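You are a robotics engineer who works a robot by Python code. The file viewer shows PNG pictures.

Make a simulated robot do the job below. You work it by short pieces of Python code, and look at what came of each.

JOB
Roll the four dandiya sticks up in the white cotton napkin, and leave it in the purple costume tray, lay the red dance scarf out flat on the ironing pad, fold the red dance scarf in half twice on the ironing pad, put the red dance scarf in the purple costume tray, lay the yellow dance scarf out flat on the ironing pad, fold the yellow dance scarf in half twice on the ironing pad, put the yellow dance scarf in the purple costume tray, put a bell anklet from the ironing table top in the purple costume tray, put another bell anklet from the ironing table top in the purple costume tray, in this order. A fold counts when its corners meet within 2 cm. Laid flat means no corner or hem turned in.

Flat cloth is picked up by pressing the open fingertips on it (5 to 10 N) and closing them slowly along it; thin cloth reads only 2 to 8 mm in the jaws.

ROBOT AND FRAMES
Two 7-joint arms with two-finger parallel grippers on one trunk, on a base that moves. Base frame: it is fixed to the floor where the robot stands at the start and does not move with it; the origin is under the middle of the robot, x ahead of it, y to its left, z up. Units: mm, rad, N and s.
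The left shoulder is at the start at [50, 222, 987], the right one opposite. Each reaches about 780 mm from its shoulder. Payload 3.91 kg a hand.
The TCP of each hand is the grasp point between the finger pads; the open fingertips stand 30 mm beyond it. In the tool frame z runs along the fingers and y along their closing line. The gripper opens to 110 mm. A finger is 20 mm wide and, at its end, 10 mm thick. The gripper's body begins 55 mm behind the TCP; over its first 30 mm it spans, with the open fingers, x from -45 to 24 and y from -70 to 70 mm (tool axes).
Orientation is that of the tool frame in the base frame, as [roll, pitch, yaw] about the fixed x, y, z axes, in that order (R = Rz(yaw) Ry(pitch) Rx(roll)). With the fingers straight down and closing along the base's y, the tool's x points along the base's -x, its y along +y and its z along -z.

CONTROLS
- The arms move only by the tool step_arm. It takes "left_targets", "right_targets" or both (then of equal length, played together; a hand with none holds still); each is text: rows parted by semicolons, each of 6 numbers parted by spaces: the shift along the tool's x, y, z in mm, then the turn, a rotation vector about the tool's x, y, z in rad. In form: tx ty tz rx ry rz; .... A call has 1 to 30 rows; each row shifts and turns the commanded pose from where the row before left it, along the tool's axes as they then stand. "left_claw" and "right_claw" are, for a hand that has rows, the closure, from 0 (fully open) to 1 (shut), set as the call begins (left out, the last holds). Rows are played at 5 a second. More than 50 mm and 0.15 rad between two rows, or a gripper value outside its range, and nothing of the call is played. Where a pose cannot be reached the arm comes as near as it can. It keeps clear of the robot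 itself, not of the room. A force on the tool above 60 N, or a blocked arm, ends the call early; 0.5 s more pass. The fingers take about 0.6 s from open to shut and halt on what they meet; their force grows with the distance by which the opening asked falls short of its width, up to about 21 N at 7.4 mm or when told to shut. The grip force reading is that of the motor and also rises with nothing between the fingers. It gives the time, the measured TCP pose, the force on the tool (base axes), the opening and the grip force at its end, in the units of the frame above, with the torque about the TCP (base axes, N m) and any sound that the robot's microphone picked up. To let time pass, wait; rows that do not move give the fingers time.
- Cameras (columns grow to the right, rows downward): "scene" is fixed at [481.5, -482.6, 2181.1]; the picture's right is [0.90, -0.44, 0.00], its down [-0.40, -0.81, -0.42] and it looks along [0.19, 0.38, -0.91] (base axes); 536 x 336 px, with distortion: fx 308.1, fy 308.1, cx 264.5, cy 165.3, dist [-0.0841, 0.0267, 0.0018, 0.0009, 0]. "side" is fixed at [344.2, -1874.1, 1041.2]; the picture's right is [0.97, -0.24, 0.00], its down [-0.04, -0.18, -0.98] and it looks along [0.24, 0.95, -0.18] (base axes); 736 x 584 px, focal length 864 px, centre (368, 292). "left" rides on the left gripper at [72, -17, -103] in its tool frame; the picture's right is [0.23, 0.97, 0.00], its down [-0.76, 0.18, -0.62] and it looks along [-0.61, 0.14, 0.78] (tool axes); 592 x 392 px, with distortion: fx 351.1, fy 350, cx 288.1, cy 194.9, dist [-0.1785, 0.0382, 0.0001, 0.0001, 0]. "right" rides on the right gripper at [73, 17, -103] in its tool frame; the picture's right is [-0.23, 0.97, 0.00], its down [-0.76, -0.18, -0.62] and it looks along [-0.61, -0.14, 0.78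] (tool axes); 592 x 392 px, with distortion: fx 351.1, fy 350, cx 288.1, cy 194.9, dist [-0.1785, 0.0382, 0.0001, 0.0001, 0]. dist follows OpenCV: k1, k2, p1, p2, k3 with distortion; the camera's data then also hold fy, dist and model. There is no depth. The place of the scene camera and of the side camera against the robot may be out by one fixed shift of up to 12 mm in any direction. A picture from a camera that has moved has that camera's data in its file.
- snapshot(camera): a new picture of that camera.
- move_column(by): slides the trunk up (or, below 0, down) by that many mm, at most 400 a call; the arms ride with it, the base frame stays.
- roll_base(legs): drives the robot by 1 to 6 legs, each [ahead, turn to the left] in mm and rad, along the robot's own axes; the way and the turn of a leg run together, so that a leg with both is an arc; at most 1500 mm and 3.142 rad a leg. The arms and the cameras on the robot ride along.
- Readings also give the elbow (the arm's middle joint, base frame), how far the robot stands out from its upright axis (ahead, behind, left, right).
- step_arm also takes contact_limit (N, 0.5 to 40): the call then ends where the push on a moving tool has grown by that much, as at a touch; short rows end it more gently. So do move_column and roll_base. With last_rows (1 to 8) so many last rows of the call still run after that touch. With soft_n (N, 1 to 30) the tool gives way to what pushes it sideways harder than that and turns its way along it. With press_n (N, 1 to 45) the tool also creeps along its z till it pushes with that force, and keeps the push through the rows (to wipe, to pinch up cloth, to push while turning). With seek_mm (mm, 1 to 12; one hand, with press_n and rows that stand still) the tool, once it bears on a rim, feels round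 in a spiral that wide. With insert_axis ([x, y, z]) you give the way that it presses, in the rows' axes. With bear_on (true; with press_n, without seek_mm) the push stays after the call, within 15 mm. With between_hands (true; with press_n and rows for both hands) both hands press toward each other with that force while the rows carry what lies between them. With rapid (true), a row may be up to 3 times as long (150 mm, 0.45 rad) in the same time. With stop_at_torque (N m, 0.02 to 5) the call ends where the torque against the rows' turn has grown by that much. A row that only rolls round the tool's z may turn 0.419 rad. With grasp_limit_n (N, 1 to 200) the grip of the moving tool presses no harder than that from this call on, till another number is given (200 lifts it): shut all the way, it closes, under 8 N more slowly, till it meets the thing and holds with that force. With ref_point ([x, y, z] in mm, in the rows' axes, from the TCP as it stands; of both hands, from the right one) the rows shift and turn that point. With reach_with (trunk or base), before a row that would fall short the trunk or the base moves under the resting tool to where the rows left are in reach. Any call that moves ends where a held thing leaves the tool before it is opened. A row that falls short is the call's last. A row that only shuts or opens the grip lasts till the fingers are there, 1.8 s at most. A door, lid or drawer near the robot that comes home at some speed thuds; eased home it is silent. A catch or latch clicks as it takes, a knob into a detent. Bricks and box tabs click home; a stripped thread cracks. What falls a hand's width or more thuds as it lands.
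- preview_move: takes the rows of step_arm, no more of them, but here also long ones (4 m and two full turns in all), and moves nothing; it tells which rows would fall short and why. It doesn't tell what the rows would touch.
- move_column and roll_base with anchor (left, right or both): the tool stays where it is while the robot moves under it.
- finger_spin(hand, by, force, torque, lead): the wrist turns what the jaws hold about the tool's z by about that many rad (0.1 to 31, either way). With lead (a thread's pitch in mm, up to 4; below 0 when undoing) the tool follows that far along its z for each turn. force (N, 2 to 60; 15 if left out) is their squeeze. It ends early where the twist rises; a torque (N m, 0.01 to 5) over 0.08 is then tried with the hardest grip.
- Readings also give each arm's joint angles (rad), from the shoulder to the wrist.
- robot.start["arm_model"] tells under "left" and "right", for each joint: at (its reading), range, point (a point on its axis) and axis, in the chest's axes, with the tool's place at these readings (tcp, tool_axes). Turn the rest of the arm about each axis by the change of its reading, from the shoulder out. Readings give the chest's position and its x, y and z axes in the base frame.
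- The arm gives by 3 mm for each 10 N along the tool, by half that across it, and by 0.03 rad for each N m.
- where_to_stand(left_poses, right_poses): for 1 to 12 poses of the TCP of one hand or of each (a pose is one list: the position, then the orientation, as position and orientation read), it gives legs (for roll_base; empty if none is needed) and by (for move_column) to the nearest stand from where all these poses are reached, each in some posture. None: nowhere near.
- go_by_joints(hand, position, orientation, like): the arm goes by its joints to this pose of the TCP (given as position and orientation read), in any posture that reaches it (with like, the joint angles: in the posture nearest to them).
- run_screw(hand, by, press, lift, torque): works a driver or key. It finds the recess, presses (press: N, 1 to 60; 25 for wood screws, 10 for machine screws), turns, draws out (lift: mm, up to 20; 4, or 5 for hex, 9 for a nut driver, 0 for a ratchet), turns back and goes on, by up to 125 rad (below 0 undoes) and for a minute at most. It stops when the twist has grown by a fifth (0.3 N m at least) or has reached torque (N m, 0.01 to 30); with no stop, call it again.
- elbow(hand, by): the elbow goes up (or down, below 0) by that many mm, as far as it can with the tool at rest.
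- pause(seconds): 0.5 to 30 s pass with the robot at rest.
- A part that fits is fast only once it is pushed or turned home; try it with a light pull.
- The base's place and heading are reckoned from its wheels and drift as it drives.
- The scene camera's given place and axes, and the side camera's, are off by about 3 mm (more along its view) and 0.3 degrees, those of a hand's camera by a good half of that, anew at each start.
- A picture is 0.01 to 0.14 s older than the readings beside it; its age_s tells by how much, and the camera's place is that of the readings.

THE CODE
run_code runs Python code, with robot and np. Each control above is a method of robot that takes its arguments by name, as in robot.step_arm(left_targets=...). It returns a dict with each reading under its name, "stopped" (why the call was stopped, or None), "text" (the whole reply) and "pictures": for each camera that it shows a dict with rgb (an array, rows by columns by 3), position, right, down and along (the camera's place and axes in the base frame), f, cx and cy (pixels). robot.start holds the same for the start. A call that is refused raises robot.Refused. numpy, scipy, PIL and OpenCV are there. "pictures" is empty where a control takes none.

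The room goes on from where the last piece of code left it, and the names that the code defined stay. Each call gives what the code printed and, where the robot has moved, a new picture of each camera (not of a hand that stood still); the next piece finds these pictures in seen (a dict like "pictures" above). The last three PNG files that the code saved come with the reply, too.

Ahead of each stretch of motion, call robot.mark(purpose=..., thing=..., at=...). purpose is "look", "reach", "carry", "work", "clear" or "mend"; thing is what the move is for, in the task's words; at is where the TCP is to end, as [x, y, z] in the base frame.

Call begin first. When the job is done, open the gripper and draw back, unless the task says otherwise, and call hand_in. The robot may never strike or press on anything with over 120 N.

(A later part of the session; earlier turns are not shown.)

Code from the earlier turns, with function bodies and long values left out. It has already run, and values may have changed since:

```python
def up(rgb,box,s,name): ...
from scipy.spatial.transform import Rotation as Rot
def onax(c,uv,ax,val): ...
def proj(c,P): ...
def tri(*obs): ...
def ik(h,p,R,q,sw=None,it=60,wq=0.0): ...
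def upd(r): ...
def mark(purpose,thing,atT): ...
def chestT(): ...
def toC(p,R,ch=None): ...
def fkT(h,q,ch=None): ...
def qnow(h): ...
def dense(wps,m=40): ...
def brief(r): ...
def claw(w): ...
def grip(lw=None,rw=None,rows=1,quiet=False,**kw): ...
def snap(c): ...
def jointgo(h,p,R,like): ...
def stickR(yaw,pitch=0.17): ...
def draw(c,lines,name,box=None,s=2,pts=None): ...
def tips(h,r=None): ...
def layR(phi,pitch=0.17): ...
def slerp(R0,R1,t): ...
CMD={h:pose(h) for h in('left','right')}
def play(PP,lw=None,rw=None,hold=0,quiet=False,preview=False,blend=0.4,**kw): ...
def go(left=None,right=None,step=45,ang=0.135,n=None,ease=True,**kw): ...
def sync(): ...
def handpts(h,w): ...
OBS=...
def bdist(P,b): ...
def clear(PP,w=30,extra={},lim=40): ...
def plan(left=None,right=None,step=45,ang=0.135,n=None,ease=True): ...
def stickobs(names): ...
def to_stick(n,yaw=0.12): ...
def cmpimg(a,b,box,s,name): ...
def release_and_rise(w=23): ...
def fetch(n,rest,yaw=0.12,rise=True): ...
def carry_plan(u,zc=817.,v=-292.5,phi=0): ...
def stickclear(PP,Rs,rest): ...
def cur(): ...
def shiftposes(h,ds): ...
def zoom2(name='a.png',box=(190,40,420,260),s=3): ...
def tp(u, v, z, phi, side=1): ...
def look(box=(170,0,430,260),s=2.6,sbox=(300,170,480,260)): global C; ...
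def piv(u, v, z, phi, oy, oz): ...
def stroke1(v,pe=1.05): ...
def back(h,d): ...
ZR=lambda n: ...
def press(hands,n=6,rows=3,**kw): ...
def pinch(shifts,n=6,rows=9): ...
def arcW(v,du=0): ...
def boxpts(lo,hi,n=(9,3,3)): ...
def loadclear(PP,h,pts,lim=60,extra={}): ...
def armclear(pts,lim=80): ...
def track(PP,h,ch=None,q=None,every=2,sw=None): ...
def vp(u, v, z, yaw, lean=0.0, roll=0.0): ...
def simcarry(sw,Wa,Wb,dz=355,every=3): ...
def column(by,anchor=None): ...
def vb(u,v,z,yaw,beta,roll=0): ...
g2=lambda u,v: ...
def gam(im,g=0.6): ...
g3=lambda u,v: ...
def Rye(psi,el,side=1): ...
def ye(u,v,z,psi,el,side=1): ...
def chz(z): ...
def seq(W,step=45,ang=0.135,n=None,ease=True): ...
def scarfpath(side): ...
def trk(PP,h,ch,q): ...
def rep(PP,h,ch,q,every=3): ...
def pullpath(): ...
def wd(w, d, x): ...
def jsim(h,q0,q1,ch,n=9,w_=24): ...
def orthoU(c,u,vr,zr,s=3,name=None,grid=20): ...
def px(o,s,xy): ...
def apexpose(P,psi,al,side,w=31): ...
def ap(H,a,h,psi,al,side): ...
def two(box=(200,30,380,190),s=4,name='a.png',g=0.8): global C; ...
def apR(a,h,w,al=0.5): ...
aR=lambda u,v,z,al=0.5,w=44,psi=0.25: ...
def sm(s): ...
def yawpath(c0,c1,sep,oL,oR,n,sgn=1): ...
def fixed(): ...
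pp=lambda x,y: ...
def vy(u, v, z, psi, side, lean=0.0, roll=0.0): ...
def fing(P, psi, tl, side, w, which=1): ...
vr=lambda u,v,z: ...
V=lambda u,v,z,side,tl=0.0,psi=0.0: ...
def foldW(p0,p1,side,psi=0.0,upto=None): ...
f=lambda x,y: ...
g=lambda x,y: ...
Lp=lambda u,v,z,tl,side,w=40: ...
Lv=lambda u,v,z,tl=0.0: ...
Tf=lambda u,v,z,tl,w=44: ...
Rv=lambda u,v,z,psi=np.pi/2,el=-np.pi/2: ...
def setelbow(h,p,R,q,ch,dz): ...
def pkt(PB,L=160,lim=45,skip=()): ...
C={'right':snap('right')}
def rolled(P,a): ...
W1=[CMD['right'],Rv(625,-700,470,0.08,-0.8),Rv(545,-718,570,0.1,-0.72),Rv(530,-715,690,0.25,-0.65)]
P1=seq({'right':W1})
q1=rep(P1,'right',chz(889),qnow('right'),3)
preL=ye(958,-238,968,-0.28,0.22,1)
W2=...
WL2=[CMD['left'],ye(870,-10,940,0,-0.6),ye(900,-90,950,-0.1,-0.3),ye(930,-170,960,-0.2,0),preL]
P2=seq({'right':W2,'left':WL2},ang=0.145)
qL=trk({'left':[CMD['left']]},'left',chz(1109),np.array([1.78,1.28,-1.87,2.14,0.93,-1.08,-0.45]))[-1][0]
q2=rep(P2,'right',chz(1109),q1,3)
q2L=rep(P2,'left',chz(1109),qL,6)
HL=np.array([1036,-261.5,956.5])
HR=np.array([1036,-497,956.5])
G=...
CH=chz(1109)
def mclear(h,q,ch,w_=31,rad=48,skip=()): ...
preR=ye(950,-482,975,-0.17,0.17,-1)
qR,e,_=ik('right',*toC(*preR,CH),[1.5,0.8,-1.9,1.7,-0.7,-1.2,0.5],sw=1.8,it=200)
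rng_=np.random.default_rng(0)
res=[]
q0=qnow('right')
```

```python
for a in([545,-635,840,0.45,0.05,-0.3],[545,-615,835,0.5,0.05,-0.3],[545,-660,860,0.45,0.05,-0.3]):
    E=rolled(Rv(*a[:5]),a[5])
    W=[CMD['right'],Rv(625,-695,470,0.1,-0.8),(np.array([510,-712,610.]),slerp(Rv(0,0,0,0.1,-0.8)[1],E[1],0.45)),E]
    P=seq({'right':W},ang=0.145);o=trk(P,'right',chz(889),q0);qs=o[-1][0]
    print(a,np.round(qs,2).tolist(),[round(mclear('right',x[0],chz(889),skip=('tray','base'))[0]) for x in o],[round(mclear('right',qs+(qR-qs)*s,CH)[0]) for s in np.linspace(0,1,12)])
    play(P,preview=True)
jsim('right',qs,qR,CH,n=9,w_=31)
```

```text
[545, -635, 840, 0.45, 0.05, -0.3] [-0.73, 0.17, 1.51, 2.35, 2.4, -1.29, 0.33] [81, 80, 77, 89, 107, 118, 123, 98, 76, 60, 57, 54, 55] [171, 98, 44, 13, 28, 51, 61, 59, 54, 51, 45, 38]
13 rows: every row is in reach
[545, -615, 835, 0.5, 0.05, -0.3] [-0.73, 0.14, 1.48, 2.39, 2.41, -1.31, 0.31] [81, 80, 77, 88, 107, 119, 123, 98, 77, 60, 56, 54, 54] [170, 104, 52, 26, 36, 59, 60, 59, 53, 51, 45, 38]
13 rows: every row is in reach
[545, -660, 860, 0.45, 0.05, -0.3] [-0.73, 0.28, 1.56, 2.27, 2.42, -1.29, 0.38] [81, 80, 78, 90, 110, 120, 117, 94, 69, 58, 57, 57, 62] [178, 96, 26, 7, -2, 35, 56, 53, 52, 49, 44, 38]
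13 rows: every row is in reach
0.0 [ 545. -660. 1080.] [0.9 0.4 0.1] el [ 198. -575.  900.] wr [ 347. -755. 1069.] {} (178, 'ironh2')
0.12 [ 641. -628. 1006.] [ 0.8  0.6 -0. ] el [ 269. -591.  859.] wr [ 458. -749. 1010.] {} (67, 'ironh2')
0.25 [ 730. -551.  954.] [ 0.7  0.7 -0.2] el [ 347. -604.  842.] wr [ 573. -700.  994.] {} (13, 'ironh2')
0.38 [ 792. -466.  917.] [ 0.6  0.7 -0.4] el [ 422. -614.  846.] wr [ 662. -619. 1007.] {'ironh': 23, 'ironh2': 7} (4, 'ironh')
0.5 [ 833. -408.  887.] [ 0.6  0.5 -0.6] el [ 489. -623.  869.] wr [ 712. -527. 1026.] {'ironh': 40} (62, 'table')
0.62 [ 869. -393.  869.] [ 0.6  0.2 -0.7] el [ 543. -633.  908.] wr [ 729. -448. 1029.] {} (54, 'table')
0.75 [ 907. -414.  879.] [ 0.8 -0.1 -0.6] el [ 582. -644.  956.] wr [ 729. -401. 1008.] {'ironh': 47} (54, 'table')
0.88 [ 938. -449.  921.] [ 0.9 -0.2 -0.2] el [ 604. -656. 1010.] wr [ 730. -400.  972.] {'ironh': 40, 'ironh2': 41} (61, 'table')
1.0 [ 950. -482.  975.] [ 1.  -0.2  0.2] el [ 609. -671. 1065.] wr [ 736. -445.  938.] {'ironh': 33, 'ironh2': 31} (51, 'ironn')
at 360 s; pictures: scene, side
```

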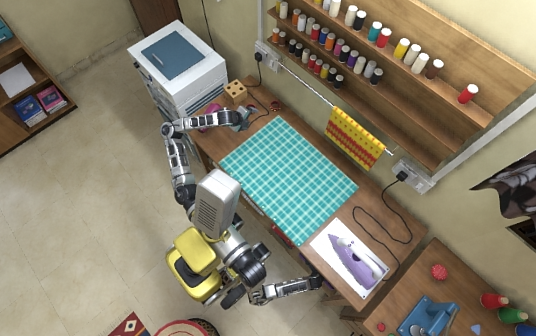

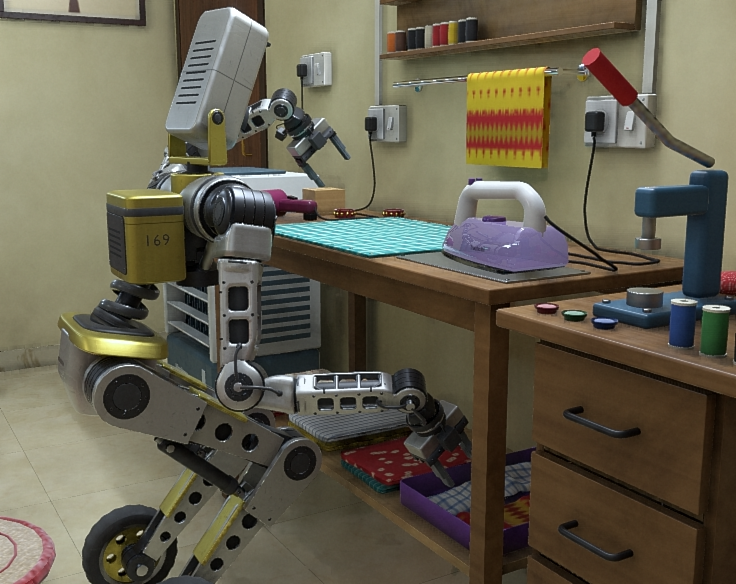

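```python
W1=[CMD['right'],Rv(625,-695,470,0.1,-0.8),Rv(545,-705,590,0.2,-0.6),rolled(Rv(540,-670,760,0.45,-0.3),-0.3)]
P1=seq({'right':W1},ang=0.145);q1=rep(P1,'right',chz(889),q0,3);clear(P1,31)
midR=ye(900,-478,1015,-0.12,-0.05,-1);midL=ye(925,-225,990,-0.17,0.05,1)
W2=[(W1[-1][0]+[0,0,220],W1[-1][1]),rolled(Rv(640,-560,1040,0.6,-0.2),-1.1),rolled(Rv(780,-485,1040,0.3,-0.12),-2.1),midR]
WL2=[CMD['left'],ye(875,-45,950,0,-0.55),ye(900,-135,970,-0.1,-0.25),midL]
P2=seq({'right':W2,'left':WL2},ang=0.145)
q2=rep(P2,'right',CH,q1,3);q2L=rep(P2,'left',CH,qL,6);clear(P2,31)
q2b=setelbow('right',*midR,q2,CH,250);print(np.round(q2b,2).tolist(),fkT('right',q2b,CH)[2][3])
G=seq({'left':[midL,ap(HL,-45,-8,-0.17,0.3,1),ap(HL,-13,-11,-0.17,0.39,1),ap(HL,15,12,-0.17,0.5,1)],'right':[midR,ap(HR,-45,-8,-0.17,0.3,-1),ap(HR,-13,-11,-0.17,0.39,-1),ap(HR,15,12,-0.17,0.5,-1)]})
q3=rep(G,'right',CH,q2b,2);q3L=rep(G,'left',CH,q2L,9);clear(G,31)
```

```text
r 0 [ 702. -677.  425.] [-0.27, 0.17, 0.58, 1.77, 0.71, -1.11, 0.84] e0 el [ 324. -537.  603.] wr [ 568. -691.  600.] {}
r 3 [ 604. -698.  502.] [-0.61, 0.12, 0.86, 2.03, 1.16, -1.12, 0.63] e0 el [ 228. -526.  641.] wr [ 444. -718.  651.] {}
r 6 [ 545. -700.  615.] [-0.79, 0.11, 1.19, 2.16, 1.68, -1.28, 0.44] e0 el [ 181. -524.  678.] wr [ 362. -743.  730.] {}
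r 9 [ 541. -674.  743.] [-0.79, 0.23, 1.44, 2.23, 2.09, -1.45, 0.31] e0 el [ 184. -560.  686.] wr [ 351. -759.  814.] {}
r 10 [ 540. -670.  760.] [-0.78, 0.26, 1.48, 2.23, 2.14, -1.46, 0.31] e0 el [ 187. -568.  687.] wr [ 351. -761.  825.] {}
right 11 rows, near: {}
r 0 [ 551. -658.  987.] [-0.75, 0.26, 1.46, 2.27, 2.12, -1.45, 0.27] e0 el [ 194. -569.  901.] wr [ 362. -752. 1048.] {}
r 3 [ 600. -605. 1016.] [-0.6, 0.33, 1.33, 2.43, 2.02, -1.37, 0.08] e0 el [ 233. -589.  879.] wr [ 415. -713. 1065.] {}
r 6 [ 650. -555. 1040.] [-0.45, 0.46, 1.11, 2.51, 1.82, -1.24, -0.08] e16 el [ 279. -625.  873.] wr [ 471. -678. 1082.] {}
r 7 [ 670. -544. 1039.] [-0.42, 0.49, 1.0, 2.51, 1.67, -1.17, -0.13] e42 el [ 289. -631.  873.] wr [ 489. -669. 1077.] {}
r 8 [ 690. -534. 1039.] [-0.39, 0.53, 0.89, 2.51, 1.5, -1.1, -0.16] e62 el [ 300. -638.  873.] wr [ 508. -657. 1072.] {}
r 9 [ 709. -523. 1039.] [-0.35, 0.56, 0.75, 2.51, 1.32, -1.04, -0.18] e77 el [ 313. -647.  875.] wr [ 527. -641. 1068.] {}
r 10 [ 729. -513. 1039.] [-0.29, 0.6, 0.61, 2.51, 1.12, -0.99, -0.19] e82 el [ 329. -654.  876.] wr [ 546. -621. 1063.] {}
r 11 [ 748. -502. 1039.] [-0.22, 0.63, 0.45, 2.51, 0.91, -0.96, -0.2] e77 el [ 349. -660.  875.] wr [ 563. -599. 1060.] {}
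r 12 [ 768. -492. 1040.] [-0.12, 0.64, 0.28, 2.51, 0.72, -0.95, -0.23] e61 el [ 372. -660.  874.] wr [ 577. -574. 1058.] {}
r 13 [ 786. -485. 1038.] [-0.03, 0.65, 0.14, 2.51, 0.55, -0.96, -0.26] e37 el [ 394. -660.  873.] wr [ 587. -552. 1059.] {}
r 14 [ 802. -484. 1035.] [0.05, 0.65, 0.03, 2.51, 0.41, -1.0, -0.3] e13 el [ 414. -660.  874.] wr [ 593. -534. 1063.] {}
r 15 [ 817. -483. 1031.] [0.13, 0.65, -0.07, 2.49, 0.28, -1.04, -0.35] e0 el [ 432. -658.  876.] wr [ 602. -519. 1063.] {}
r 18 [ 863. -480. 1021.] [0.32, 0.61, -0.35, 2.34, -0.08, -1.11, -0.54] e0 el [ 478. -645.  879.] wr [ 645. -480. 1047.] {}
r 21 [ 900. -478. 1015.] [0.43, 0.56, -0.52, 2.17, -0.34, -1.11, -0.67] e0 el [ 507. -631.  883.] wr [ 682. -452. 1026.] {}
l 0 [853.  37. 931.] [1.78, 1.27, -1.87, 2.15, 0.89, -1.07, -0.41] e0 el [ 510.  242. 1125.] wr [ 703.   30. 1092.] {}
l 6 [877. -52. 951.] [1.66, 1.04, -1.85, 2.23, 0.41, -1.17, -0.01] e0 el [ 571.  208. 1119.] wr [ 687.  -50. 1062.] {}
l 12 [ 898. -127.  968.] [1.55, 0.81, -1.85, 2.17, 0.04, -1.26, 0.17] e0 el [ 621.  164. 1099.] wr [ 687. -108. 1028.] {}
l 18 [ 918. -197.  984.] [1.46, 0.59, -1.86, 2.0, -0.26, -1.33, 0.27] e0 el [ 657.  109. 1075.] wr [ 700. -165.  993.] {}
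l 21 [ 925. -225.  990.] [1.43, 0.49, -1.86, 1.91, -0.36, -1.35, 0.31] e0 el [ 668.   84. 1066.] wr [ 708. -188.  979.] {}
right 22 rows, near: {}
left 22 rows, near: {}
hands apart 169.0
[1.74, 0.88, -2.09, 2.17, -0.15, -1.38, 0.37] [ 583.3 -700.7 1134.1]
r 0 [ 918. -480. 1004.] [1.68, 0.83, -2.1, 2.07, -0.27, -1.39, 0.44] e0 el [ 595. -691. 1122.] wr [ 700. -452. 1000.] {}
r 2 [ 972. -487.  972.] [1.5, 0.65, -2.12, 1.68, -0.54, -1.43, 0.65] e0 el [ 628. -651. 1081.] wr [ 761. -453.  919.] {'ironh': 28, 'ironh2': 28}
r 4 [1033. -496.  973.] [1.38, 0.46, -2.11, 1.18, -0.7, -1.38, 0.88] e0 el [ 651. -601. 1048.] wr [ 838. -463.  876.] {'table': 13, 'ironh': 18, 'ironh2': 25, 'ironn': 35}
r 5 [1044. -498.  982.] [1.38, 0.42, -2.11, 1.09, -0.72, -1.37, 0.93] e0 el [ 655. -591. 1045.] wr [ 853. -466.  877.] {'table': 14, 'ironh': 21, 'ironh2': 29, 'ironn': 36}
l 0 [ 938. -231.  985.] [1.41, 0.46, -1.87, 1.82, -0.44, -1.33, 0.36] e0 el [ 671.   74. 1058.] wr [ 722. -194.  962.] {}
l 5 [1044. -263.  982.] [1.26, 0.05, -1.92, 0.87, -0.91, -1.2, 0.89] e0 el [ 679.  -43. 1010.] wr [ 853. -230.  877.] {'table': 14}
left 6 rows, near: {'table': (10, 5)}
right 6 rows, near: {'table': (10, 5)}
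hands apart 142.0
at 360 s; pictures: none, as the robot has not moved
```

```python
def ww(w,psi,el,roll=0):
    R=Rye(psi,el,1)@Rot.from_euler('z',roll).as_matrix();return (np.array(w,float)+190*R[:,2],R)
midR=ye(915,-478,1010,-0.15,-0.03,-1)
W2=[(W1[-1][0]+[0,0,220],W1[-1][1]),ww((480,-725,1075),0.6,-0.22,-0.9),ww((600,-635,1075),0.5,-0.15,-1.7),ww((668,-530,1048),0.18,-0.08,-2.5),midR]
WL2=[CMD['left'],ye(870,-20,945,0,-0.62),ye(890,-90,960,-0.05,-0.4),ye(908,-160,975,-0.1,-0.18),midL]
P2=seq({'right':W2,'left':WL2},ang=0.148)
q2=rep(P2,'right',CH,q1,2);clear(P2,31,lim=70)
q2b=setelbow('right',*midR,q2,CH,280);print(np.round(q2b,2).tolist(),fkT('right',q2b,CH)[2][3])
G=seq({'left':[midL,ap(HL,-45,-8,-0.17,0.3,1),ap(HL,-13,-11,-0.17,0.39,1),ap(HL,15,12,-0.17,0.5,1)],'right':[midR,ap(HR,-45,-8,-0.2,0.3,-1),ap(HR,-13,-11,-0.2,0.39,-1),ap(HR,15,12,-0.2,0.5,-1)]})
q3=rep(G,'right',CH,q2b,2);q3L=rep(G,'left',CH,q2L,9);clear(G,31)
# pull-off, turn and lay-down
WL=[G['left'][-1],ye(985,-262,1030,-0.2,0.33),ye(920,-262,1140,-0.25,0.05),ye(880,-258,1245,-0.3,-0.15),ye(800,-250,1295,-0.4,-0.3)]
WR=[G['right'][-1],ye(985,-497,1030,-0.17,0.33,-1),ye(920,-497,1140,-0.1,0.05,-1),ye(880,-493,1245,0,-0.2,-1),ye(800,-485,1295,0.1,-0.4,-1)]
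S1=seq({'left':WL,'right':WR},step=32);q4=rep(S1,'right',CH,q3,4);q4L=rep(S1,'left',CH,q3L,4);clear(S1,2)
Y=yawpath((800,-367,1295),(812,40,1235),234,((-0.4,-0.3),(0.75,-0.8)),((0.1,-0.4),(0.97,-0.17)),18)
q5=rep(Y,'right',CH,q4,2);q5L=rep(Y,'left',CH,q4L,2);clear(Y,2)
```

```text
r 0 [ 556. -661.  987.] [-0.74, 0.28, 1.44, 2.26, 2.11, -1.44, 0.27] e0 el [ 197. -576.  901.] wr [ 368. -756. 1048.] {}
r 2 [ 607. -632. 1007.] [-0.62, 0.4, 1.31, 2.33, 2.02, -1.36, 0.15] e0 el [ 233. -607.  888.] wr [ 423. -740. 1060.] {}
r 4 [ 657. -604. 1027.] [-0.48, 0.54, 1.13, 2.34, 1.92, -1.27, 0.02] e0 el [ 276. -644.  887.] wr [ 480. -725. 1075.] {}
r 6 [ 705. -578. 1032.] [-0.38, 0.61, 0.91, 2.38, 1.71, -1.11, -0.11] e0 el [ 307. -661.  887.] wr [ 522. -692. 1077.] {}
r 8 [ 753. -552. 1038.] [-0.26, 0.71, 0.66, 2.37, 1.48, -0.95, -0.23] e0 el [ 342. -680.  894.] wr [ 565. -660. 1076.] {}
r 10 [ 798. -528. 1041.] [-0.1, 0.8, 0.39, 2.34, 1.22, -0.82, -0.3] e0 el [ 380. -696.  906.] wr [ 604. -628. 1075.] {}
r 12 [ 830. -514. 1036.] [0.05, 0.8, 0.15, 2.33, 0.84, -0.81, -0.28] e0 el [ 412. -695.  906.] wr [ 626. -591. 1070.] {}
r 14 [ 861. -501. 1033.] [0.2, 0.73, -0.06, 2.29, 0.49, -0.83, -0.35] e0 el [ 446. -677.  895.] wr [ 650. -555. 1059.] {}
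r 16 [ 888. -489. 1028.] [0.3, 0.64, -0.23, 2.23, 0.19, -0.87, -0.45] e0 el [ 473. -655.  885.] wr [ 670. -520. 1046.] {}
r 18 [ 900. -484. 1019.] [0.37, 0.58, -0.36, 2.19, -0.09, -0.98, -0.55] e0 el [ 492. -637.  880.] wr [ 681. -485. 1037.] {}
r 20 [ 913. -479. 1011.] [0.43, 0.51, -0.49, 2.12, -0.36, -1.06, -0.65] e0 el [ 509. -619.  876.] wr [ 694. -452. 1021.] {}
r 21 [ 915. -478. 1010.] [0.44, 0.5, -0.52, 2.1, -0.41, -1.07, -0.67] e0 el [ 512. -615.  875.] wr [ 698. -445. 1017.] {}
right 22 rows, near: {'ironh2': (33, 8), 'ironh': (22, 12)}
left 22 rows, near: {}
hands apart 165.0
[1.83, 0.77, -2.23, 2.1, -0.12, -1.42, 0.5] [ 601.5 -679.4 1155.5]
r 0 [ 930. -480. 1000.] [1.77, 0.73, -2.24, 2.01, -0.22, -1.44, 0.56] e0 el [ 613. -669. 1143.] wr [ 713. -445.  992.] {}
r 2 [ 976. -486.  970.] [1.58, 0.57, -2.26, 1.64, -0.44, -1.5, 0.73] e0 el [ 642. -631. 1098.] wr [ 767. -445.  916.] {'ironh': 41, 'ironh2': 40}
r 4 [1033. -496.  973.] [1.45, 0.4, -2.25, 1.17, -0.57, -1.44, 0.92] e0 el [ 660. -587. 1062.] wr [ 840. -457.  876.] {'table': 13, 'ironh': 33, 'ironh2': 38, 'ironn': 45}
r 5 [1044. -499.  982.] [1.43, 0.37, -2.25, 1.08, -0.59, -1.43, 0.96] e0 el [ 663. -578. 1058.] wr [ 854. -460.  877.] {'table': 14, 'ironh': 35, 'ironh2': 42, 'ironn': 45}
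l 0 [ 938. -231.  984.] [1.41, 0.46, -1.88, 1.82, -0.44, -1.33, 0.36] e0 el [ 671.   74. 1058.] wr [ 722. -194.  962.] {}
l 5 [1044. -263.  982.] [1.26, 0.05, -1.92, 0.87, -0.91, -1.2, 0.89] e0 el [ 679.  -43. 1010.] wr [ 853. -230.  877.] {'table': 14}
left 6 rows, near: {'table': (10, 5)}
right 6 rows, near: {'table': (10, 5)}
hands apart 135.0
r 0 [1029. -498.  994.] [1.5, 0.45, -2.25, 1.26, -0.57, -1.44, 0.89] e0 el [ 658. -598. 1078.] wr [ 835. -461.  897.] {'table': 34, 'ironh': 36, 'ironh2': 38}
r 4 [ 955. -497. 1081.] [1.89, 0.78, -2.23, 1.95, -0.29, -1.34, 0.56] e0 el [ 598. -680. 1168.] wr [ 742. -468. 1037.] {}
r 8 [ 904. -495. 1184.] [2.35, 0.97, -2.15, 2.17, 0.38, -1.08, 0.14] e0 el [ 519. -716. 1230.] wr [ 684. -483. 1195.] {}
r 12 [ 836. -489. 1273.] [2.76, 1.0, -2.08, 2.07, 1.27, -1.03, -0.46] e0 el [ 455. -721. 1268.] wr [ 627. -500. 1340.] {}
r 14 [ 800. -485. 1295.] [2.85, 1.01, -2.02, 2.02, 1.53, -1.13, -0.63] e0 el [ 439. -721. 1273.] wr [ 598. -505. 1381.] {}
l 0 [1029. -263.  994.] [1.3, 0.14, -1.9, 1.07, -0.85, -1.22, 0.77] e0 el [ 682.  -17. 1023.] wr [ 835. -228.  897.] {'table': 34}
l 4 [ 955. -262. 1081.] [1.53, 0.41, -1.76, 1.78, -0.37, -1.24, 0.28] e0 el [ 680.   61. 1094.] wr [ 745. -214. 1037.] {}
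l 8 [ 904. -260. 1184.] [1.83, 0.5, -1.56, 2.01, 0.3, -1.26, -0.04] e0 el [ 662.   85. 1179.] wr [ 692. -202. 1191.] {}
l 12 [ 836. -254. 1273.] [2.1, 0.55, -1.35, 1.99, 0.94, -1.31, -0.31] e0 el [ 626.   99. 1247.] wr [ 635. -179. 1323.] {}
l 14 [ 800. -250. 1295.] [2.18, 0.56, -1.27, 1.99, 1.14, -1.36, -0.38] e0 el [ 613.  104. 1263.] wr [ 606. -168. 1360.] {}
left 15 rows, near: {'table': (31, 0)}
right 15 rows, near: {'table': (31, 0)}
hands apart 140.0
r 0 [ 806. -471. 1293.] [2.83, 0.98, -2.02, 2.02, 1.52, -1.09, -0.61] e0 el [ 445. -716. 1278.] wr [ 605. -497. 1377.] {}
r 2 [ 823. -433. 1288.] [2.76, 0.9, -2.01, 2.0, 1.49, -0.99, -0.57] e0 el [ 463. -702. 1290.] wr [ 623. -475. 1368.] {}
r 4 [ 845. -381. 1281.] [2.67, 0.79, -1.99, 1.96, 1.43, -0.86, -0.52] e0 el [ 489. -679. 1304.] wr [ 647. -443. 1356.] {}
r 6 [ 867. -318. 1273.] [2.57, 0.65, -1.97, 1.87, 1.35, -0.73, -0.45] e0 el [ 523. -646. 1314.] wr [ 676. -402. 1342.] {}
r 8 [ 889. -246. 1265.] [2.46, 0.48, -1.94, 1.75, 1.27, -0.61, -0.41] e0 el [ 560. -602. 1317.] wr [ 707. -354. 1327.] {}
r 10 [ 906. -171. 1257.] [2.36, 0.3, -1.91, 1.57, 1.22, -0.49, -0.41] e0 el [ 595. -551. 1310.] wr [ 737. -300. 1312.] {}
r 12 [ 918.  -97. 1249.] [2.27, 0.1, -1.89, 1.35, 1.26, -0.38, -0.49] e0 el [ 619. -496. 1295.] wr [ 764. -246. 1298.] {}
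r 14 [ 925.  -31. 1242.] [2.18, -0.08, -1.87, 1.1, 1.48, -0.28, -0.76] e0 el [ 633. -440. 1273.] wr [ 786. -195. 1285.] {}
r 16 [ 928.   21. 1237.] [2.03, -0.24, -1.71, 0.83, 1.72, -0.31, -1.21] e0 el [ 644. -393. 1233.] wr [ 801. -154. 1276.] {}
r 17 [ 929.   40. 1235.] [1.97, -0.32, -1.62, 0.7, 1.79, -0.35, -1.41] e0 el [ 644. -371. 1215.] wr [ 806. -139. 1272.] {}
l 0 [ 794. -237. 1293.] [2.19, 0.58, -1.27, 2.01, 1.17, -1.41, -0.37] e0 el [ 608.  109. 1265.] wr [ 599. -163. 1361.] {}
l 2 [ 779. -203. 1288.] [2.24, 0.63, -1.26, 2.06, 1.24, -1.53, -0.32] e0 el [ 595.  122. 1270.] wr [ 581. -150. 1365.] {}
l 4 [ 761. -163. 1281.] [2.29, 0.68, -1.26, 2.1, 1.32, -1.67, -0.27] e0 el [ 579.  135. 1274.] wr [ 561. -136. 1370.] {}
l 6 [ 741. -121. 1273.] [2.34, 0.73, -1.26, 2.13, 1.41, -1.81, -0.2] e0 el [ 565.  147. 1277.] wr [ 546. -124. 1375.] {}
l 8 [ 723.  -81. 1265.] [2.39, 0.77, -1.27, 2.14, 1.5, -1.95, -0.13] e0 el [ 553.  156. 1278.] wr [ 539. -113. 1380.] {}
l 10 [ 709.  -44. 1257.] [2.5, 0.82, -1.39, 2.13, 1.6, -2.01, -0.06] e0 el [ 530.  168. 1285.] wr [ 540. -103. 1384.] {}
l 12 [ 700.  -13. 1249.] [2.65, 0.86, -1.58, 2.11, 1.68, -2.01, -0.01] e0 el [ 502.  177. 1293.] wr [ 549.  -92. 1388.] {}
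l 14 [ 696.   13. 1242.] [2.76, 0.88, -1.75, 2.09, 1.73, -2.01, 0.03] e0 el [ 482.  181. 1298.] wr [ 563.  -80. 1391.] {}
l 16 [ 695.   33. 1237.] [2.83, 0.89, -1.87, 2.05, 1.76, -2.01, 0.06] e0 el [ 471.  183. 1300.] wr [ 577.  -69. 1392.] {}
l 17 [ 695.   40. 1235.] [2.85, 0.89, -1.91, 2.04, 1.76, -2.01, 0.06] e0 el [ 468.  184. 1301.] wr [ 583.  -64. 1393.] {}
left 18 rows, near: {}
right 18 rows, near: {}
hands apart 121.0
at 360 s; pictures: none, as the robot has not moved
```

```python
mark('clear','purple costume tray',(514,-683,769))
r=play(P1,rw=31)
if not r['stopped']:
    mark('reach','yellow dance scarf',(514,-683,989))
    r=column(220,'left')
CH=chestT()
W2=[CMD['right'],ww((480,-725,1085),0.6,-0.2,-0.9),ww((600,-632,1090),0.52,-0.13,-1.7),ww((668,-530,1060),0.2,-0.08,-2.5),midR]
WL2=[CMD['left'],ye(870,-20,945,0,-0.62),ye(890,-90,960,-0.05,-0.4),ye(908,-160,975,-0.1,-0.18),midL]
P2=seq({'right':W2,'left':WL2},ang=0.148)
q2=rep(P2,'right',CH,qnow('right'),3);rep(P2,'left',CH,qnow('left'),8);clear(P2,31,lim=70)
pv_=play(P2,preview=True)
```

```text
t=362.4 stop=None
 l p[830.4  45.4 950.7] z[0.66, 0.03, -0.75] x[-0.05, 1.0, 0.0] F[ 0.5 -1.1 -0.2] w91.6 g0.1 q[2.2, 1.13, -1.62, 1.88, 1.46, -1.49, -0.76] el[520.2 224.5 973. ]
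 r p[ 515.1 -683.   769. ] z[0.86, 0.42, -0.3] x[-0.5, 0.82, -0.28] F[-2.  -1.8  2.3] w31.4 g0.0 q[-0.77, 0.26, 1.48, 2.23, 2.13, -1.48, 0.32] el[ 190.1 -569.4  684. ]
 chest z 889 right joints allow a turn about the tool's z of: [2.793, -3.491]
t=366.4 stop=None
 l p[830.1  44.9 950.3] z[0.66, 0.03, -0.75] x[-0.05, 1.0, 0.0] F[ 0.2 -0.3 -0.7] w91.6 g0.1 q[1.8, 1.28, -1.88, 2.14, 0.94, -1.07, -0.45] el[ 505.   243.6 1126. ]
 r p[ 515.3 -683.1  988.4] z[0.86, 0.42, -0.29] x[-0.5, 0.82, -0.28] F[-2.6 -1.4  1.2] w31.4 g0.0 q[-0.75, 0.26, 1.48, 2.23, 2.12, -1.48, 0.32] el[ 192.3 -569.1  901. ]
 chest z 1108 
r 0 [ 558. -661.  988.] [-0.71, 0.29, 1.45, 2.26, 2.11, -1.46, 0.29] e0 el [ 203. -577.  896.] wr [ 369. -757. 1049.] {}
r 3 [ 633. -618. 1028.] [-0.52, 0.48, 1.24, 2.34, 1.98, -1.33, 0.13] e0 el [ 261. -629.  884.] wr [ 451. -733. 1075.] {}
r 6 [ 705. -575. 1048.] [-0.35, 0.64, 0.93, 2.39, 1.72, -1.12, -0.07] e0 el [ 315. -667.  889.] wr [ 522. -691. 1088.] {}
r 9 [ 776. -532. 1059.] [-0.14, 0.8, 0.52, 2.36, 1.38, -0.87, -0.23] e0 el [ 370. -699.  909.] wr [ 587. -641. 1090.] {}
r 12 [ 829. -508. 1053.] [0.1, 0.86, 0.13, 2.34, 0.86, -0.8, -0.23] e0 el [ 419. -707.  920.] wr [ 627. -589. 1083.] {}
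r 15 [ 877. -489. 1043.] [0.31, 0.74, -0.19, 2.26, 0.35, -0.85, -0.35] e0 el [ 469. -678.  904.] wr [ 663. -537. 1063.] {}
r 18 [ 900. -482. 1025.] [0.41, 0.63, -0.41, 2.2, -0.08, -1.0, -0.5] e0 el [ 498. -649.  891.] wr [ 681. -485. 1043.] {}
r 21 [ 915. -478. 1010.] [0.47, 0.54, -0.57, 2.1, -0.41, -1.09, -0.62] e0 el [ 516. -626.  884.] wr [ 698. -445. 1017.] {}
l 0 [853.  37. 930.] [1.79, 1.27, -1.88, 2.16, 0.88, -1.07, -0.4] e0 el [ 510.  242. 1126.] wr [ 703.   30. 1091.] {}
l 8 [884. -70. 956.] [1.64, 0.98, -1.86, 2.22, 0.31, -1.17, 0.04] e0 el [ 584.  199. 1115.] wr [ 688.  -63. 1054.] {}
l 16 [ 910. -168.  977.] [1.51, 0.67, -1.86, 2.08, -0.11, -1.33, 0.23] e0 el [ 646.  130. 1088.] wr [ 694. -144. 1010.] {}
l 21 [ 925. -225.  990.] [1.45, 0.49, -1.88, 1.91, -0.36, -1.35, 0.32] e0 el [ 669.   84. 1069.] wr [ 708. -188.  979.] {}
right 22 rows, near: {'ironh2': (37, 12), 'ironh': (36, 12)}
left 22 rows, near: {}
hands apart 165.0
22 rows: every row is in reach
at 366 s; pictures: scene, right, side
```

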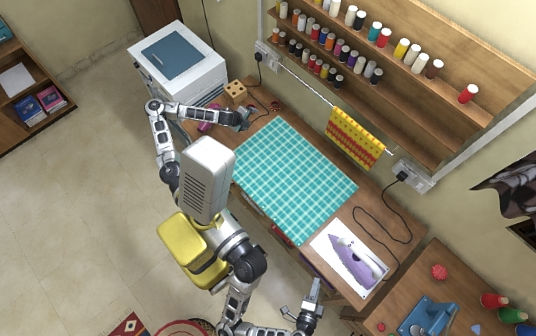

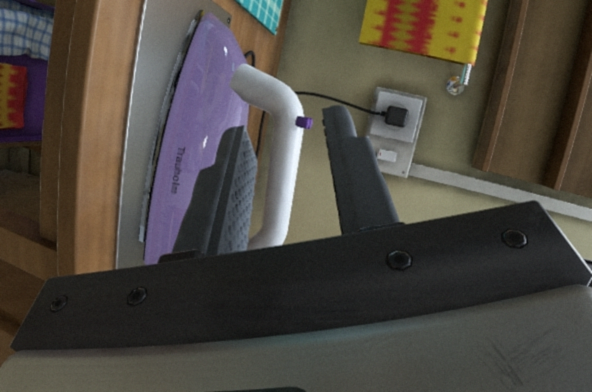

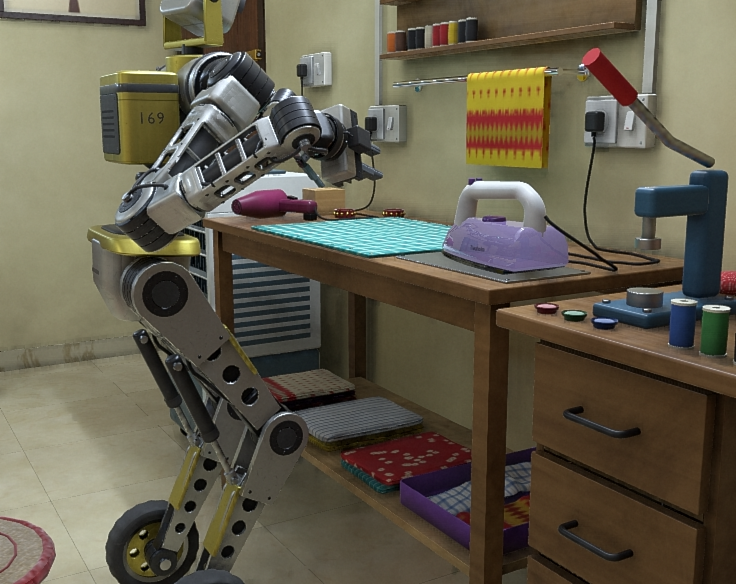

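```python
mark('reach','yellow dance scarf',(1012,-492,970))
r=play(P2,lw=31,rw=31)
if not r['stopped']:
    r=upd(robot.elbow(hand='right',by=270));brief(r);sync()
two((150,0,450,220),2.7)
CL1,CR1=C['left'],C['right'];sd,sc=fixed();SD1=sd
up(sd['rgb'],(430,60,570,190),8,'b.png')
```

```text
t=371.2 stop=None
 l p[ 894.8 -219.4  990.4] z[0.98, -0.17, 0.05] x[0.17, 0.99, -0.0] F[ 0.8  1.  -1.2] w30.6 g0.0 q[1.44, 0.5, -1.86, 1.92, -0.35, -1.35, 0.31] el[ 667.9   85.8 1068. ]
 r p[ 885.6 -474.9 1010.5] z[0.99, -0.15, -0.03] x[-0.15, -0.99, 0.01] F[-1.2 -1.9  2.3] w31.4 g0.1 q[0.46, 0.53, -0.55, 2.1, -0.4, -1.09, -0.64] el[ 514.3 -622.7  881. ]
 chest z 1108 left joints allow a turn about the tool's z of: [4.014, -4.014] | right joints allow a turn about the tool's z of: [1.571, -3.665]
t=373.8 stop=None
 l p[ 894.8 -219.8  990. ] z[0.98, -0.17, 0.05] x[0.17, 0.99, -0.0] F[ 0.8 -0.2  0.1] w30.6 g0.1 q[1.44, 0.5, -1.87, 1.92, -0.36, -1.35, 0.31] el[ 667.6   84.9 1069. ]
 r p[ 886.  -474.8 1009.7] z[0.99, -0.15, -0.03] x[-0.15, -0.99, 0.0] F[-2.3 -0.9  2.3] w31.4 g0.0 q[1.78, 0.8, -2.17, 2.1, -0.14, -1.41, 0.45] el[ 599.3 -684.4 1145. ]
 chest z 1110
at 374 s; pictures: scene, right, left, side, a.png, b.png
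```

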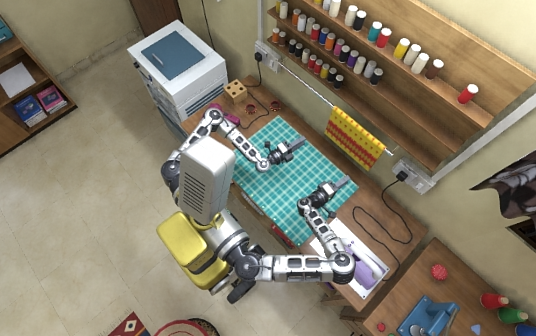

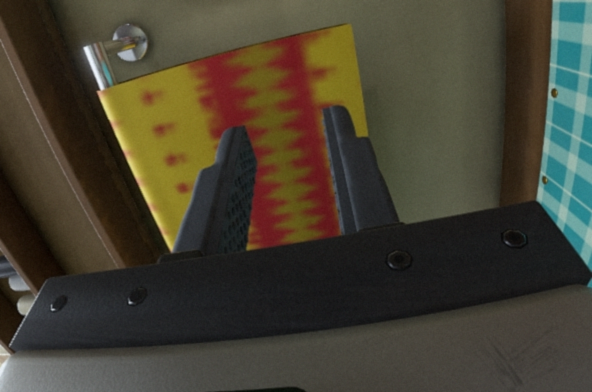

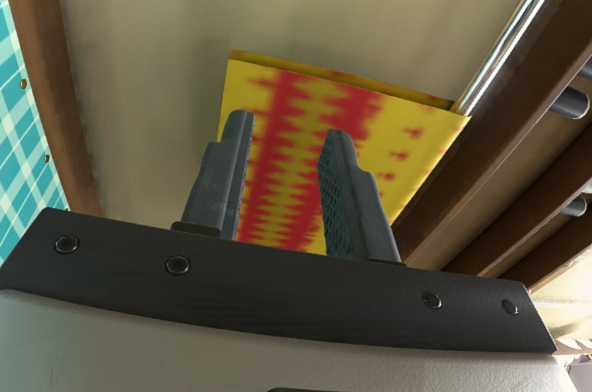

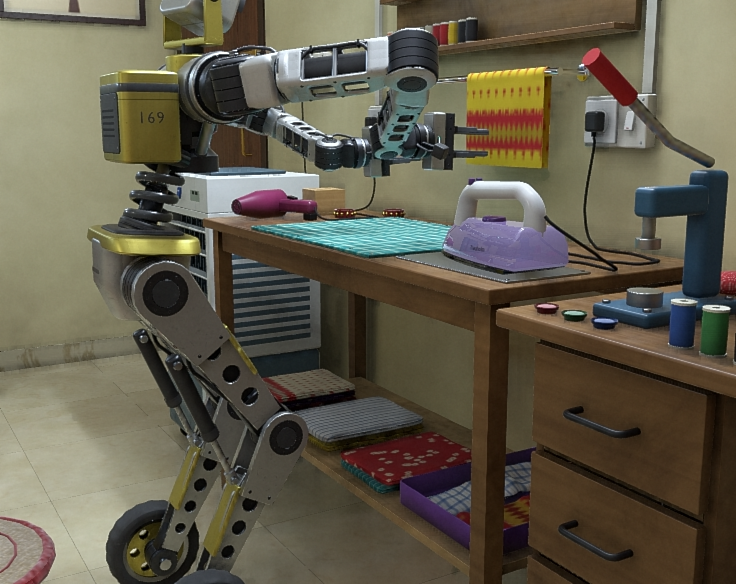

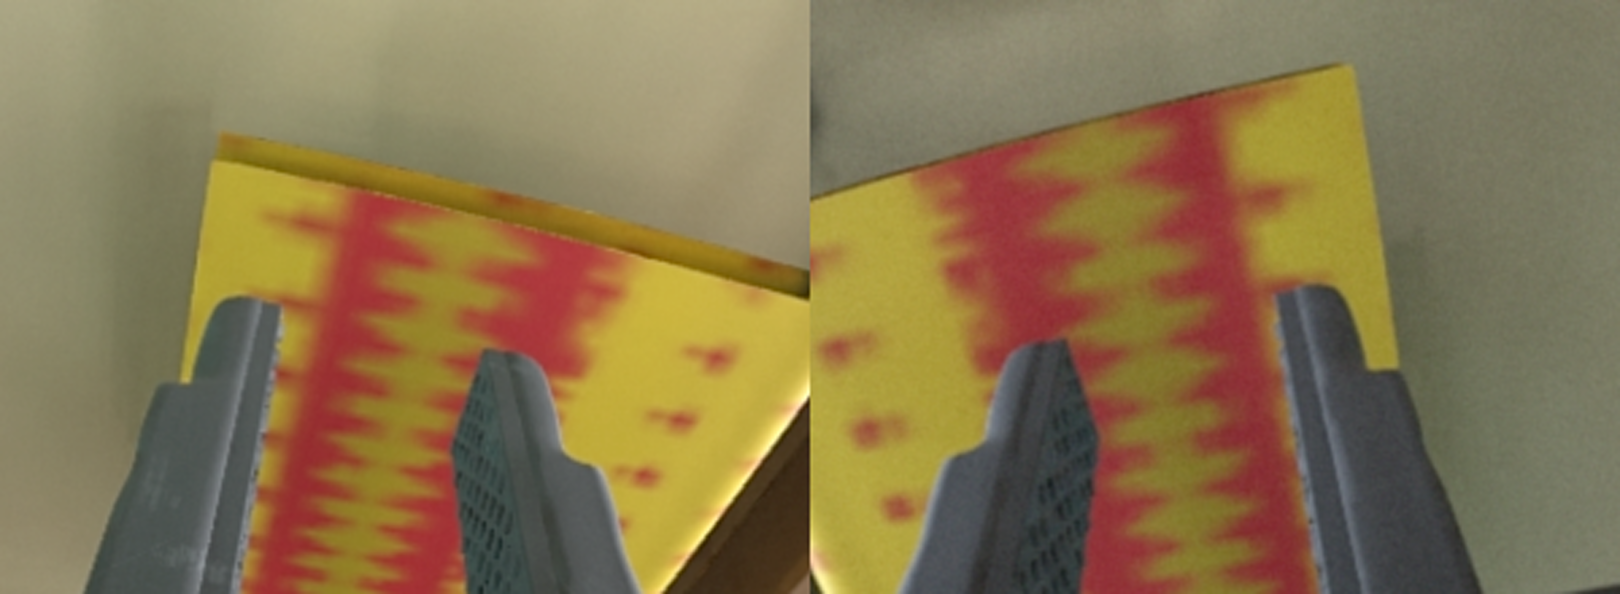

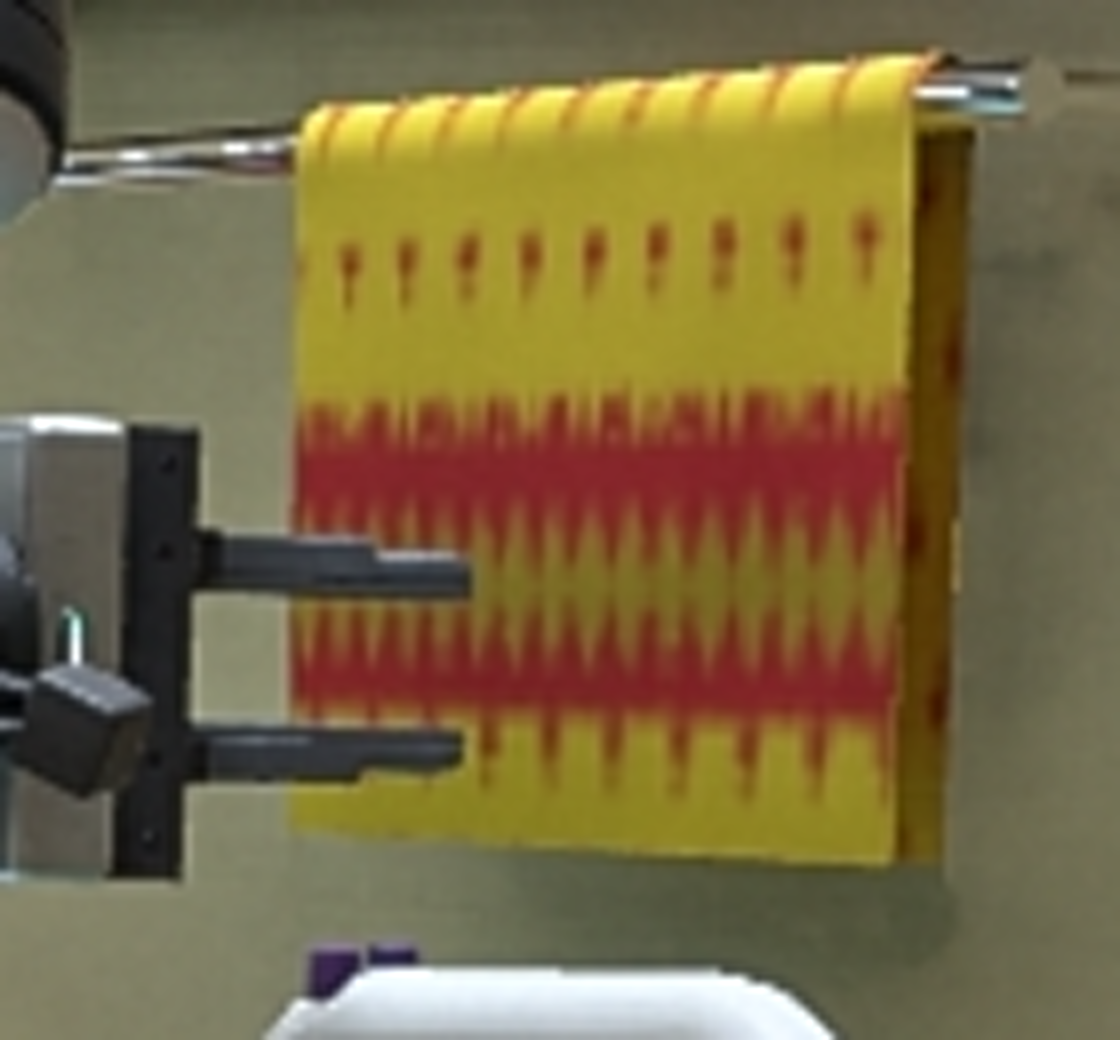

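```python
fl=px((150,0),2.7,(214,160));bl=px((150,0),2.7,(221,133));fr=px((150,0),2.7,(1353-810,66))
sfl=px((430,60),8,(290,826));sfr=px((430,60),8,(891,862));sbr=px((430,60),8,(942,860))
print('FL',tri((CL1,fl),(SD1,sfl)),'FR',tri((CR1,fr),(SD1,sfr)))
for u in(1032,1036,1040): print(u,onax(CL1,fl,0,u),onax(CR1,fr,0,u),onax(CL1,bl,0,u+18.5))
print(onax(SD1,sfr,1,-507),onax(SD1,sbr,1,-507))
print([((proj(SD1,t)[0]+0.5-[430,60])*8).round().tolist() for t in tips('right')],np.array(tips('right')).round(1))
```

```text
FL (array([1036.9, -253.4,  957.1]), [1.6, 1.6]) FR (array([1039.1, -510. ,  957. ]), [0.6, 0.6])
1032 [1032.  -250.8  955.7] [1032.  -510.5  957.5] [1050.5 -252.3  955.5]
1036 [1036.  -253.   955.5] [1036.  -510.2  956.9] [1054.5 -254.3  955.3]
1040 [1040.  -255.1  955.3] [1040.  -509.8  956.2] [1058.5 -256.3  955.1]
[1041.9 -507.   957.5] [1059.5 -507.   957.6]
[[431.0, 603.0], [424.0, 727.0], [470.0, 603.0], [463.0, 729.0]] [[ 917.7 -469.5 1024.3]
 [ 916.7 -469.5  993. ]
 [ 914.7 -489.3 1024.4]
 [ 913.6 -489.3  993.1]]
at 374 s; pictures: none, as the robot has not moved
```

```python
HL=np.array([1036.5,-263.5,956.0]);HR=np.array([1038,-499,956.8]);pL,pR=-0.15,-0.17
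PP=plan(left=[ap(HL,-55,-2,pL,0.27,1),ap(HL,-14,-11,pL,0.39,1)],right=[ap(HR,-55,2,pR,0.24,-1),ap(HR,-14,-11,pR,0.39,-1)],step=30)
clear(PP,31);rep(PP,'right',chestT(),qnow('right'),9);rep(PP,'left',chestT(),qnow('left'),9)
r=play(PP,hold=1)
two();CL2,CR2=C['left'],C['right'];sd,sc=fixed();SD2=sd
up(sd['rgb'],(440,120,570,200),9,'b.png')
```

```text
left 6 rows, near: {'table': (11, 5)}
right 6 rows, near: {'table': (12, 5)}
hands apart 137.0
r 0 [ 929. -481. 1002.] [1.74, 0.77, -2.18, 2.02, -0.22, -1.41, 0.5] e0 el [ 606. -678. 1135.] wr [ 711. -447.  997.] {}
r 5 [1018. -496.  960.] [1.44, 0.48, -2.2, 1.3, -0.61, -1.42, 0.87] e0 el [ 651. -608. 1061.] wr [ 818. -461.  877.] {'table': 14, 'ironh': 20, 'ironh2': 27, 'ironn': 37}
l 0 [ 935. -231.  987.] [1.42, 0.46, -1.87, 1.84, -0.42, -1.34, 0.35] e0 el [ 671.   74. 1061.] wr [ 719. -194.  967.] {}
l 5 [1017. -261.  959.] [1.26, 0.15, -1.93, 1.12, -0.8, -1.25, 0.73] e0 el [ 679.  -16. 1012.] wr [ 815. -230.  876.] {'table': 13}
t=375.4 stop=None
 l p[ 989.4 -256.6  948.5] z[0.91, -0.14, 0.38] x[0.15, 0.99, -0.0] F[-0.  -1.1  1.1] w30.6 g0.1 q[1.26, 0.14, -1.93, 1.12, -0.8, -1.25, 0.73] el[ 678.3  -16.3 1012. ]
 r p[ 990.9 -490.4  949.4] z[0.91, -0.16, 0.38] x[-0.17, -0.99, -0.0] F[-3.  -1.4  3.2] w31.4 g0.0 q[1.4, 0.5, -2.14, 1.31, -0.65, -1.4, 0.84] el[ 646.8 -611.9 1054. ]
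 chest z 1109 left joints allow a turn about the tool's z of: [4.014, -2.443] | right joints allow a turn about the tool's z of: [2.443, -4.014]
at 375 s; pictures: scene, right, left, side, a.png, b.png
```

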